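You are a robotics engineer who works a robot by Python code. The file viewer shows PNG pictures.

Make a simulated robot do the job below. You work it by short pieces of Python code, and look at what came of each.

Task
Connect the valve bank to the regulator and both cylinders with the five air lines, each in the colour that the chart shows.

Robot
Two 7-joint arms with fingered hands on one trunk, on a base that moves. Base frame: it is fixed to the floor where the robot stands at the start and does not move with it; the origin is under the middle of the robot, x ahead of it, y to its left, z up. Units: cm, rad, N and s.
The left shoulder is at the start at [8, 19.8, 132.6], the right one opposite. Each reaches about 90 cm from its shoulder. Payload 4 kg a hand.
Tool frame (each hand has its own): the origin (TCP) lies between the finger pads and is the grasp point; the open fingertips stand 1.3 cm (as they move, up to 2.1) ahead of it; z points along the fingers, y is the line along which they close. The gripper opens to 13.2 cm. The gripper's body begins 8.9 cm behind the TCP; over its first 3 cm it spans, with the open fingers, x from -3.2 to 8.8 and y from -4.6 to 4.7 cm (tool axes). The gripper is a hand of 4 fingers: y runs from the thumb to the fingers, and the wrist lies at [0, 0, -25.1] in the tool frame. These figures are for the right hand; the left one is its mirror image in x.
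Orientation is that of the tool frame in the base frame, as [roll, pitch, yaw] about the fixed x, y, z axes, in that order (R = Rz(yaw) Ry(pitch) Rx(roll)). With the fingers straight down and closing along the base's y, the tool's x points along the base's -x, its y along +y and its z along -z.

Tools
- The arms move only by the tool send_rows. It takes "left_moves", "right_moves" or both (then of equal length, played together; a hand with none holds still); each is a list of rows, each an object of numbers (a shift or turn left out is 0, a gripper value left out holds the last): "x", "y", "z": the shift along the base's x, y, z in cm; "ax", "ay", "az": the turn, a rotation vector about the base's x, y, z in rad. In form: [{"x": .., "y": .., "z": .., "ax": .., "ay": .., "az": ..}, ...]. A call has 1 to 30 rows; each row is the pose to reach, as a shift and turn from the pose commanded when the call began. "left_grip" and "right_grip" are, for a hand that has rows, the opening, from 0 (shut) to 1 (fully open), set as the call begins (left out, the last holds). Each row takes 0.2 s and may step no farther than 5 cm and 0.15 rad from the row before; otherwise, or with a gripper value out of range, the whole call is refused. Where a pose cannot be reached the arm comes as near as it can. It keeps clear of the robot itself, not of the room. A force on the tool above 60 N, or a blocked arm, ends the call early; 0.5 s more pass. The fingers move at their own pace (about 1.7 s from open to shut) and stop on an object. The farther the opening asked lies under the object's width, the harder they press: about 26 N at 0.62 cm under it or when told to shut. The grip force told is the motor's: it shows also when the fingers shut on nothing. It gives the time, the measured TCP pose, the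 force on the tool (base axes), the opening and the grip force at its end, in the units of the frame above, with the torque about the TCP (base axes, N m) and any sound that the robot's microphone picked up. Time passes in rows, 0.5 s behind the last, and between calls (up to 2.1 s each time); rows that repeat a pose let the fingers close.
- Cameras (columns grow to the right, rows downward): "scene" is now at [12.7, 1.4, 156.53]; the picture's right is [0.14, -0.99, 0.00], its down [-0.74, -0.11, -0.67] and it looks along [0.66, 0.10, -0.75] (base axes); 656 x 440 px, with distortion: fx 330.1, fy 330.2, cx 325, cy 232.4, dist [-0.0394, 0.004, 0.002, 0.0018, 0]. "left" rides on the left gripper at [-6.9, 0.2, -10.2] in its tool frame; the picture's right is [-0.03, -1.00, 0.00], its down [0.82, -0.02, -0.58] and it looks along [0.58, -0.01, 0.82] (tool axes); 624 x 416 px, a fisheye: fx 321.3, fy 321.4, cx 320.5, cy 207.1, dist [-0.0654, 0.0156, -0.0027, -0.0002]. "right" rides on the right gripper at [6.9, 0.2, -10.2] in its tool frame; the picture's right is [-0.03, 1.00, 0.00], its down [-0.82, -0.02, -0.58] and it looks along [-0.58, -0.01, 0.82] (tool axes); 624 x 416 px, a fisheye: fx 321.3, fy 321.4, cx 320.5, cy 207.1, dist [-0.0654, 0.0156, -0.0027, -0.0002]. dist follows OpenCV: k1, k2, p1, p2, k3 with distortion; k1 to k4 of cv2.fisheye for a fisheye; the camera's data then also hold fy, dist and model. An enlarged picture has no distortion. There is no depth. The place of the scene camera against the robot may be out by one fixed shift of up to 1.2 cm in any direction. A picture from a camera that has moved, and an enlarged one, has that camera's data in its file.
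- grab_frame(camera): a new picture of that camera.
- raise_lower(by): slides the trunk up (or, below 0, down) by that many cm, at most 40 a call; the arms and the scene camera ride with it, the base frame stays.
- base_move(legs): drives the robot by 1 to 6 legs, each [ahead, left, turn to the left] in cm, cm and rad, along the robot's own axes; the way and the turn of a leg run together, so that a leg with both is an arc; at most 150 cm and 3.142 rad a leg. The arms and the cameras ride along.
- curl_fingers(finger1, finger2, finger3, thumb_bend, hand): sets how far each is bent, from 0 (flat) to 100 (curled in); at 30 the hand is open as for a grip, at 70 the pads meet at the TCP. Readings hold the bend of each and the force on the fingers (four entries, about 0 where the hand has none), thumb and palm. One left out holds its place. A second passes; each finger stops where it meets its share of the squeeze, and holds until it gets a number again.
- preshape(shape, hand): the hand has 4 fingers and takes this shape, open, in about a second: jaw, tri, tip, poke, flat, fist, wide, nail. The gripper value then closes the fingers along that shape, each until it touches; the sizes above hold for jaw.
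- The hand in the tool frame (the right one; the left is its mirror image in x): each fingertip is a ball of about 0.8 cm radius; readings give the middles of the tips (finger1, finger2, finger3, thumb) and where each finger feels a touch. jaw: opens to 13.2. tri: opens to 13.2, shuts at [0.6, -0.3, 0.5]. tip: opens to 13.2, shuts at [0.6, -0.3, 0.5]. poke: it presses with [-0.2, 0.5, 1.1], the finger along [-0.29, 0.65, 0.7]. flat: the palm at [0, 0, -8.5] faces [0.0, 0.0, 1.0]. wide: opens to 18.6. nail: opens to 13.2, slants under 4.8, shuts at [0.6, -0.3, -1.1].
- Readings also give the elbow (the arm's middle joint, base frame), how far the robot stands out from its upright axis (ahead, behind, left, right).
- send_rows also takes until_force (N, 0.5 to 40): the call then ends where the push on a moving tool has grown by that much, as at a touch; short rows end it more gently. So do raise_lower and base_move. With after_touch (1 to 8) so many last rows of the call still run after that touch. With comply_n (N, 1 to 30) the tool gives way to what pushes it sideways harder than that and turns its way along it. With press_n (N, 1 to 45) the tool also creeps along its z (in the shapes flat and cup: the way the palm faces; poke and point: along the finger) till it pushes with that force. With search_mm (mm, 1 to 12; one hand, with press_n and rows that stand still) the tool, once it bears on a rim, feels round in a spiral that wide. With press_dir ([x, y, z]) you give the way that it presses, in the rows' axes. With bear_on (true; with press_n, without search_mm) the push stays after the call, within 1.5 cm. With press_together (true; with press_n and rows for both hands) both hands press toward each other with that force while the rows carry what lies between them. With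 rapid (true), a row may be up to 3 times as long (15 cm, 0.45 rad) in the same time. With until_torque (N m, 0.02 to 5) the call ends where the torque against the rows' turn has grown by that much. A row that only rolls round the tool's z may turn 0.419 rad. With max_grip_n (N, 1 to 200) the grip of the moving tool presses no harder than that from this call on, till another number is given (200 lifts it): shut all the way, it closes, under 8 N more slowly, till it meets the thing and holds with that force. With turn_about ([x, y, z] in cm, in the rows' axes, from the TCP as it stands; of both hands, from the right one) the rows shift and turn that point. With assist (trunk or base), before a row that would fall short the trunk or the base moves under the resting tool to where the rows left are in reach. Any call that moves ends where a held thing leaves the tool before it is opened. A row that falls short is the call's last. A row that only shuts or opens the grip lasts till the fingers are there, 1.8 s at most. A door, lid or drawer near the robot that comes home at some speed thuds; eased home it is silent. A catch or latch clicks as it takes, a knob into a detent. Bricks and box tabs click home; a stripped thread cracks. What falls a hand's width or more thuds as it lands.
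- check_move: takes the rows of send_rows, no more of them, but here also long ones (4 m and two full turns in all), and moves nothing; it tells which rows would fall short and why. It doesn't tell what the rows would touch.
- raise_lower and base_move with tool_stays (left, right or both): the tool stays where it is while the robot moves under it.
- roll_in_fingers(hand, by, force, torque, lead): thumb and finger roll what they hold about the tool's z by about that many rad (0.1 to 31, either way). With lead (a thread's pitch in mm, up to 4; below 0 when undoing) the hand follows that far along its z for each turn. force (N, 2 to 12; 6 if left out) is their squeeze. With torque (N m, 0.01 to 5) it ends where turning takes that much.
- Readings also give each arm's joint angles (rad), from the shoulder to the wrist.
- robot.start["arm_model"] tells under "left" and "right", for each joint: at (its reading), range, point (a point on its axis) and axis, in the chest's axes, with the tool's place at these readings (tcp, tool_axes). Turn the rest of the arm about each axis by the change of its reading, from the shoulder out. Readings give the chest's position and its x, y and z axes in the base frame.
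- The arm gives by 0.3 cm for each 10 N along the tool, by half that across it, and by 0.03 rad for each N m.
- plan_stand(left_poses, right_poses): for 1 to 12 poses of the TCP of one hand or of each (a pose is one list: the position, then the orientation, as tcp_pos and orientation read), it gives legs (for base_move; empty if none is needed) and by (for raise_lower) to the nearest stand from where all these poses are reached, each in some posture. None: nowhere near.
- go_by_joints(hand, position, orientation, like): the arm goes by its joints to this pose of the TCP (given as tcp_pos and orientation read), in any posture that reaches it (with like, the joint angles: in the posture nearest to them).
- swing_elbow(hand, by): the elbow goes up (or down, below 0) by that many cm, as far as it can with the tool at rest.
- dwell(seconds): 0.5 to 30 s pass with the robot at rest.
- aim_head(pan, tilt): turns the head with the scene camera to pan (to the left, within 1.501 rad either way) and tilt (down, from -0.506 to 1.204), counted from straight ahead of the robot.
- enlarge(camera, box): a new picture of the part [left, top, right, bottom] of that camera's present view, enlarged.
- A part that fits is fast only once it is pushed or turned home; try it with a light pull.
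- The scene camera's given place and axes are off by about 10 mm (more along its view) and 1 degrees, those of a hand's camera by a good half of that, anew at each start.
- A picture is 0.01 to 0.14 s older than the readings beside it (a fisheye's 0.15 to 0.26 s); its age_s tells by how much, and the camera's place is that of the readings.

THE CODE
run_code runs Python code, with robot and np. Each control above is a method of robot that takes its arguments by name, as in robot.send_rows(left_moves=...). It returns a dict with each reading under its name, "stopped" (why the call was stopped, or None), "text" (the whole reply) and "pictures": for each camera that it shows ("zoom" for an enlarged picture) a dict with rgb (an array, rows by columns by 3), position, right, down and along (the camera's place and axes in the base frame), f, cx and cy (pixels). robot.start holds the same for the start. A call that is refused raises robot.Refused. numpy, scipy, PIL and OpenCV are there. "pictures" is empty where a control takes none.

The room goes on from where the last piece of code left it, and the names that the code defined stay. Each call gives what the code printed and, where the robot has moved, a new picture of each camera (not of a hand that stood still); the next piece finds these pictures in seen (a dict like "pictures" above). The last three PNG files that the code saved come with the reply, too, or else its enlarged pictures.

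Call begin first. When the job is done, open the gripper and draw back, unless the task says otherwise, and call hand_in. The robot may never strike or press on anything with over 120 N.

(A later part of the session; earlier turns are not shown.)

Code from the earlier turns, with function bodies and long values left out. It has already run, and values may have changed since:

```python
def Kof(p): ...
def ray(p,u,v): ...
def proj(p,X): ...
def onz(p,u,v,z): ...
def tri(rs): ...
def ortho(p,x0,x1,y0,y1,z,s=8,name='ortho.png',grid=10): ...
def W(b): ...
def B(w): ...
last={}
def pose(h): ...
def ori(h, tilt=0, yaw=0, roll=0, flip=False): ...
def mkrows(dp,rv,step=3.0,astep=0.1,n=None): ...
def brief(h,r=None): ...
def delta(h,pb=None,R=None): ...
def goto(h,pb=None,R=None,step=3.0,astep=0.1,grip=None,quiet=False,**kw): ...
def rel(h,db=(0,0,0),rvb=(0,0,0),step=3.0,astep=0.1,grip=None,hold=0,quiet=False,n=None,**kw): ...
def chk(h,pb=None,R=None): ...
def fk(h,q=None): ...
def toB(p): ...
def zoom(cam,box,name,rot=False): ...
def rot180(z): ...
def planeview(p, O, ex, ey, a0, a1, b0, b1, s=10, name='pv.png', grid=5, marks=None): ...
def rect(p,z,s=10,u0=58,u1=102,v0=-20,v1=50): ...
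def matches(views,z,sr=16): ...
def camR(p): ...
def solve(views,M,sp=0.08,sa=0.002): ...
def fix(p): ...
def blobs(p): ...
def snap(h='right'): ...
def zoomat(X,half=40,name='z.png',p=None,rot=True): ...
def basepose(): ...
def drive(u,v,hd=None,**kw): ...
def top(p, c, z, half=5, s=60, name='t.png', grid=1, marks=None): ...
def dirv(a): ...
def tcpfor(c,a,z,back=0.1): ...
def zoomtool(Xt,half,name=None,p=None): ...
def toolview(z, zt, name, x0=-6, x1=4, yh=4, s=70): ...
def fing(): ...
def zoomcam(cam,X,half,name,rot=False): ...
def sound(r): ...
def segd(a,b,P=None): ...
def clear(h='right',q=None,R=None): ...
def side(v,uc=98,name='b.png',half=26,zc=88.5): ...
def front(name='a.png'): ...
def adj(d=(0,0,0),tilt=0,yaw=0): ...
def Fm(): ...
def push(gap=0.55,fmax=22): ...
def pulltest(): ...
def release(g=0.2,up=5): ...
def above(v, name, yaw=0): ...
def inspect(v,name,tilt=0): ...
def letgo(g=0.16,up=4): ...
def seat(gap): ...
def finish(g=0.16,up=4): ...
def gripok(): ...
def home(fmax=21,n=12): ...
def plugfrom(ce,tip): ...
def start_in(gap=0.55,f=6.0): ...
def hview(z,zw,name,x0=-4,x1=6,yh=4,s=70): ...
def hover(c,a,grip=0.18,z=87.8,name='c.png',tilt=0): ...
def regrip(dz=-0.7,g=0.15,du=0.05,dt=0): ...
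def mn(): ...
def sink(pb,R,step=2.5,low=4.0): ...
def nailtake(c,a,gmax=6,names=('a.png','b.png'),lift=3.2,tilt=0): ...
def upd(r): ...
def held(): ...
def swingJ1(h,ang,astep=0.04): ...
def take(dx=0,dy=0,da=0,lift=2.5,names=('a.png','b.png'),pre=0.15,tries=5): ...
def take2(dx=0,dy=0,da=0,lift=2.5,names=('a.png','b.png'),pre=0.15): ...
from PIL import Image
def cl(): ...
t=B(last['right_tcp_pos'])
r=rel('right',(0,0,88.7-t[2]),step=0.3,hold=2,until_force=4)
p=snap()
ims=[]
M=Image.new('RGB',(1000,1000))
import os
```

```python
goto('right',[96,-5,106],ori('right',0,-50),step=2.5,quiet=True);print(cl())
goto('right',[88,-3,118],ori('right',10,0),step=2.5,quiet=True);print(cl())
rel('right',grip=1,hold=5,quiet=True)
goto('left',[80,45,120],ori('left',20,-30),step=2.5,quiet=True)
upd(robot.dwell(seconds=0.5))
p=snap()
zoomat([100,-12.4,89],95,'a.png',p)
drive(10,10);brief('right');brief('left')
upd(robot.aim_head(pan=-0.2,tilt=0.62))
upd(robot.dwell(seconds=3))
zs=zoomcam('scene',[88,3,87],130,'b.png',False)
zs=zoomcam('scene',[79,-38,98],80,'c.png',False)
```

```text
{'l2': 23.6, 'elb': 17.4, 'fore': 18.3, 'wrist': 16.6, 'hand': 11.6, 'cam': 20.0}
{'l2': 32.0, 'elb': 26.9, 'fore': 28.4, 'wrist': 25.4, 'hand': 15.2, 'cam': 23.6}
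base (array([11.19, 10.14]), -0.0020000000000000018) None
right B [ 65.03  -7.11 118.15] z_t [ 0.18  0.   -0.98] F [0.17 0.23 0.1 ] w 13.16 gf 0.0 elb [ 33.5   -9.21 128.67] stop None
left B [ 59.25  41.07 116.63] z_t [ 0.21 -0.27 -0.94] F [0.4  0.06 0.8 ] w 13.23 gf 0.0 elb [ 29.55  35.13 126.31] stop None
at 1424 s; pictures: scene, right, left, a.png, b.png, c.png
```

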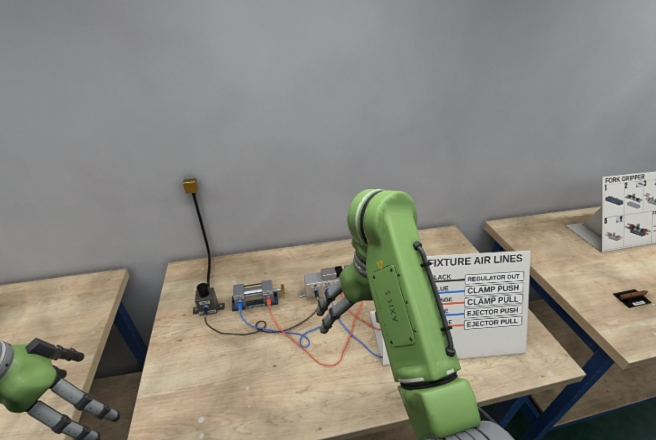

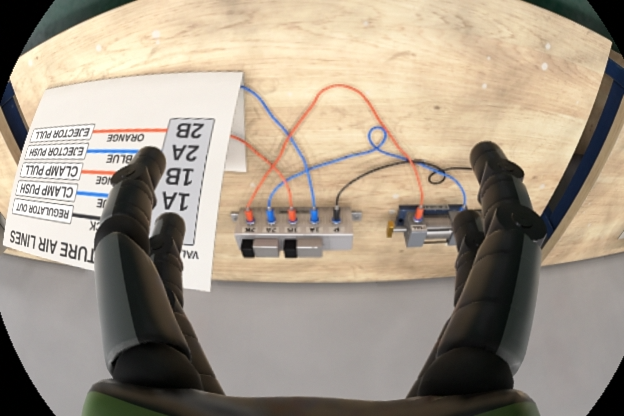

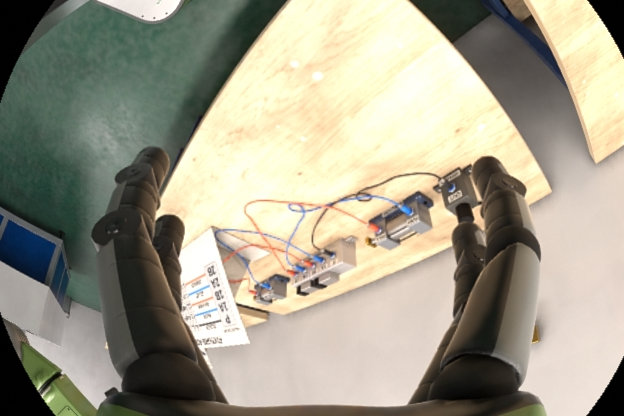

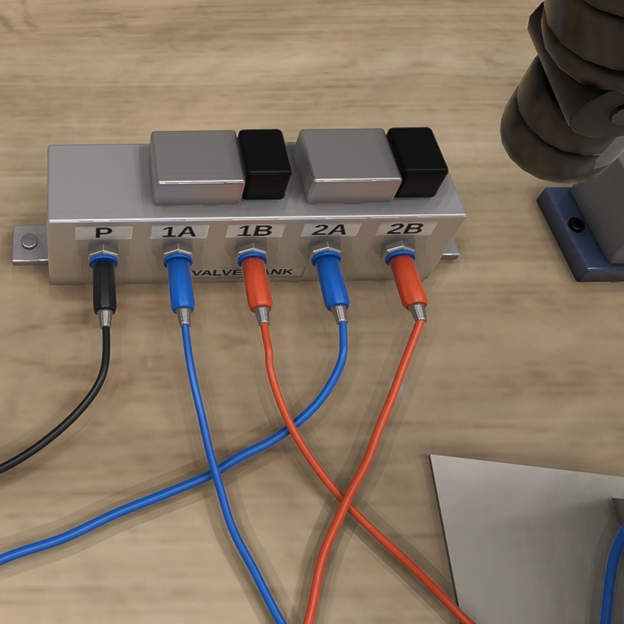

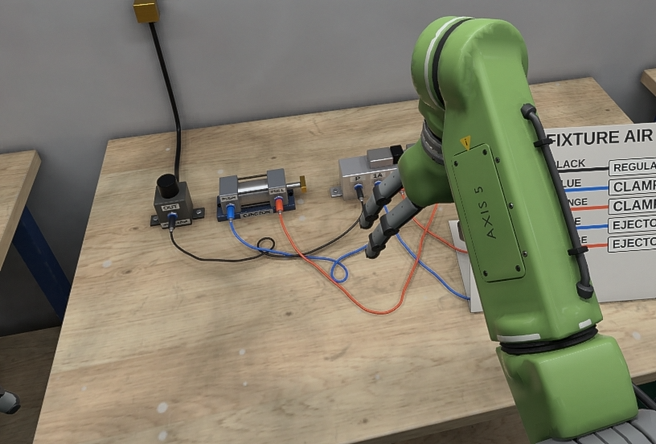

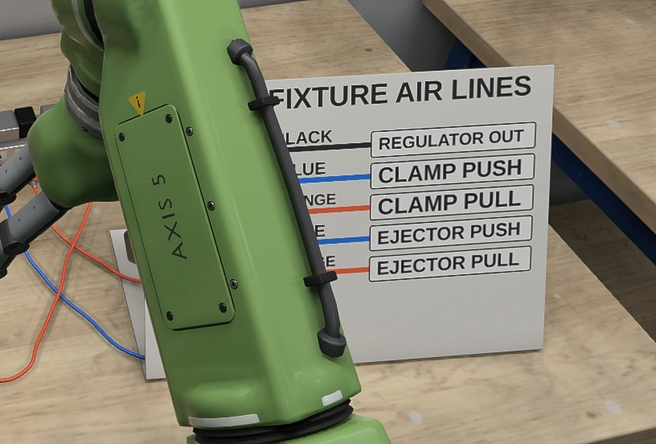

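Request:
hand_in()

```text
Handed in.
```

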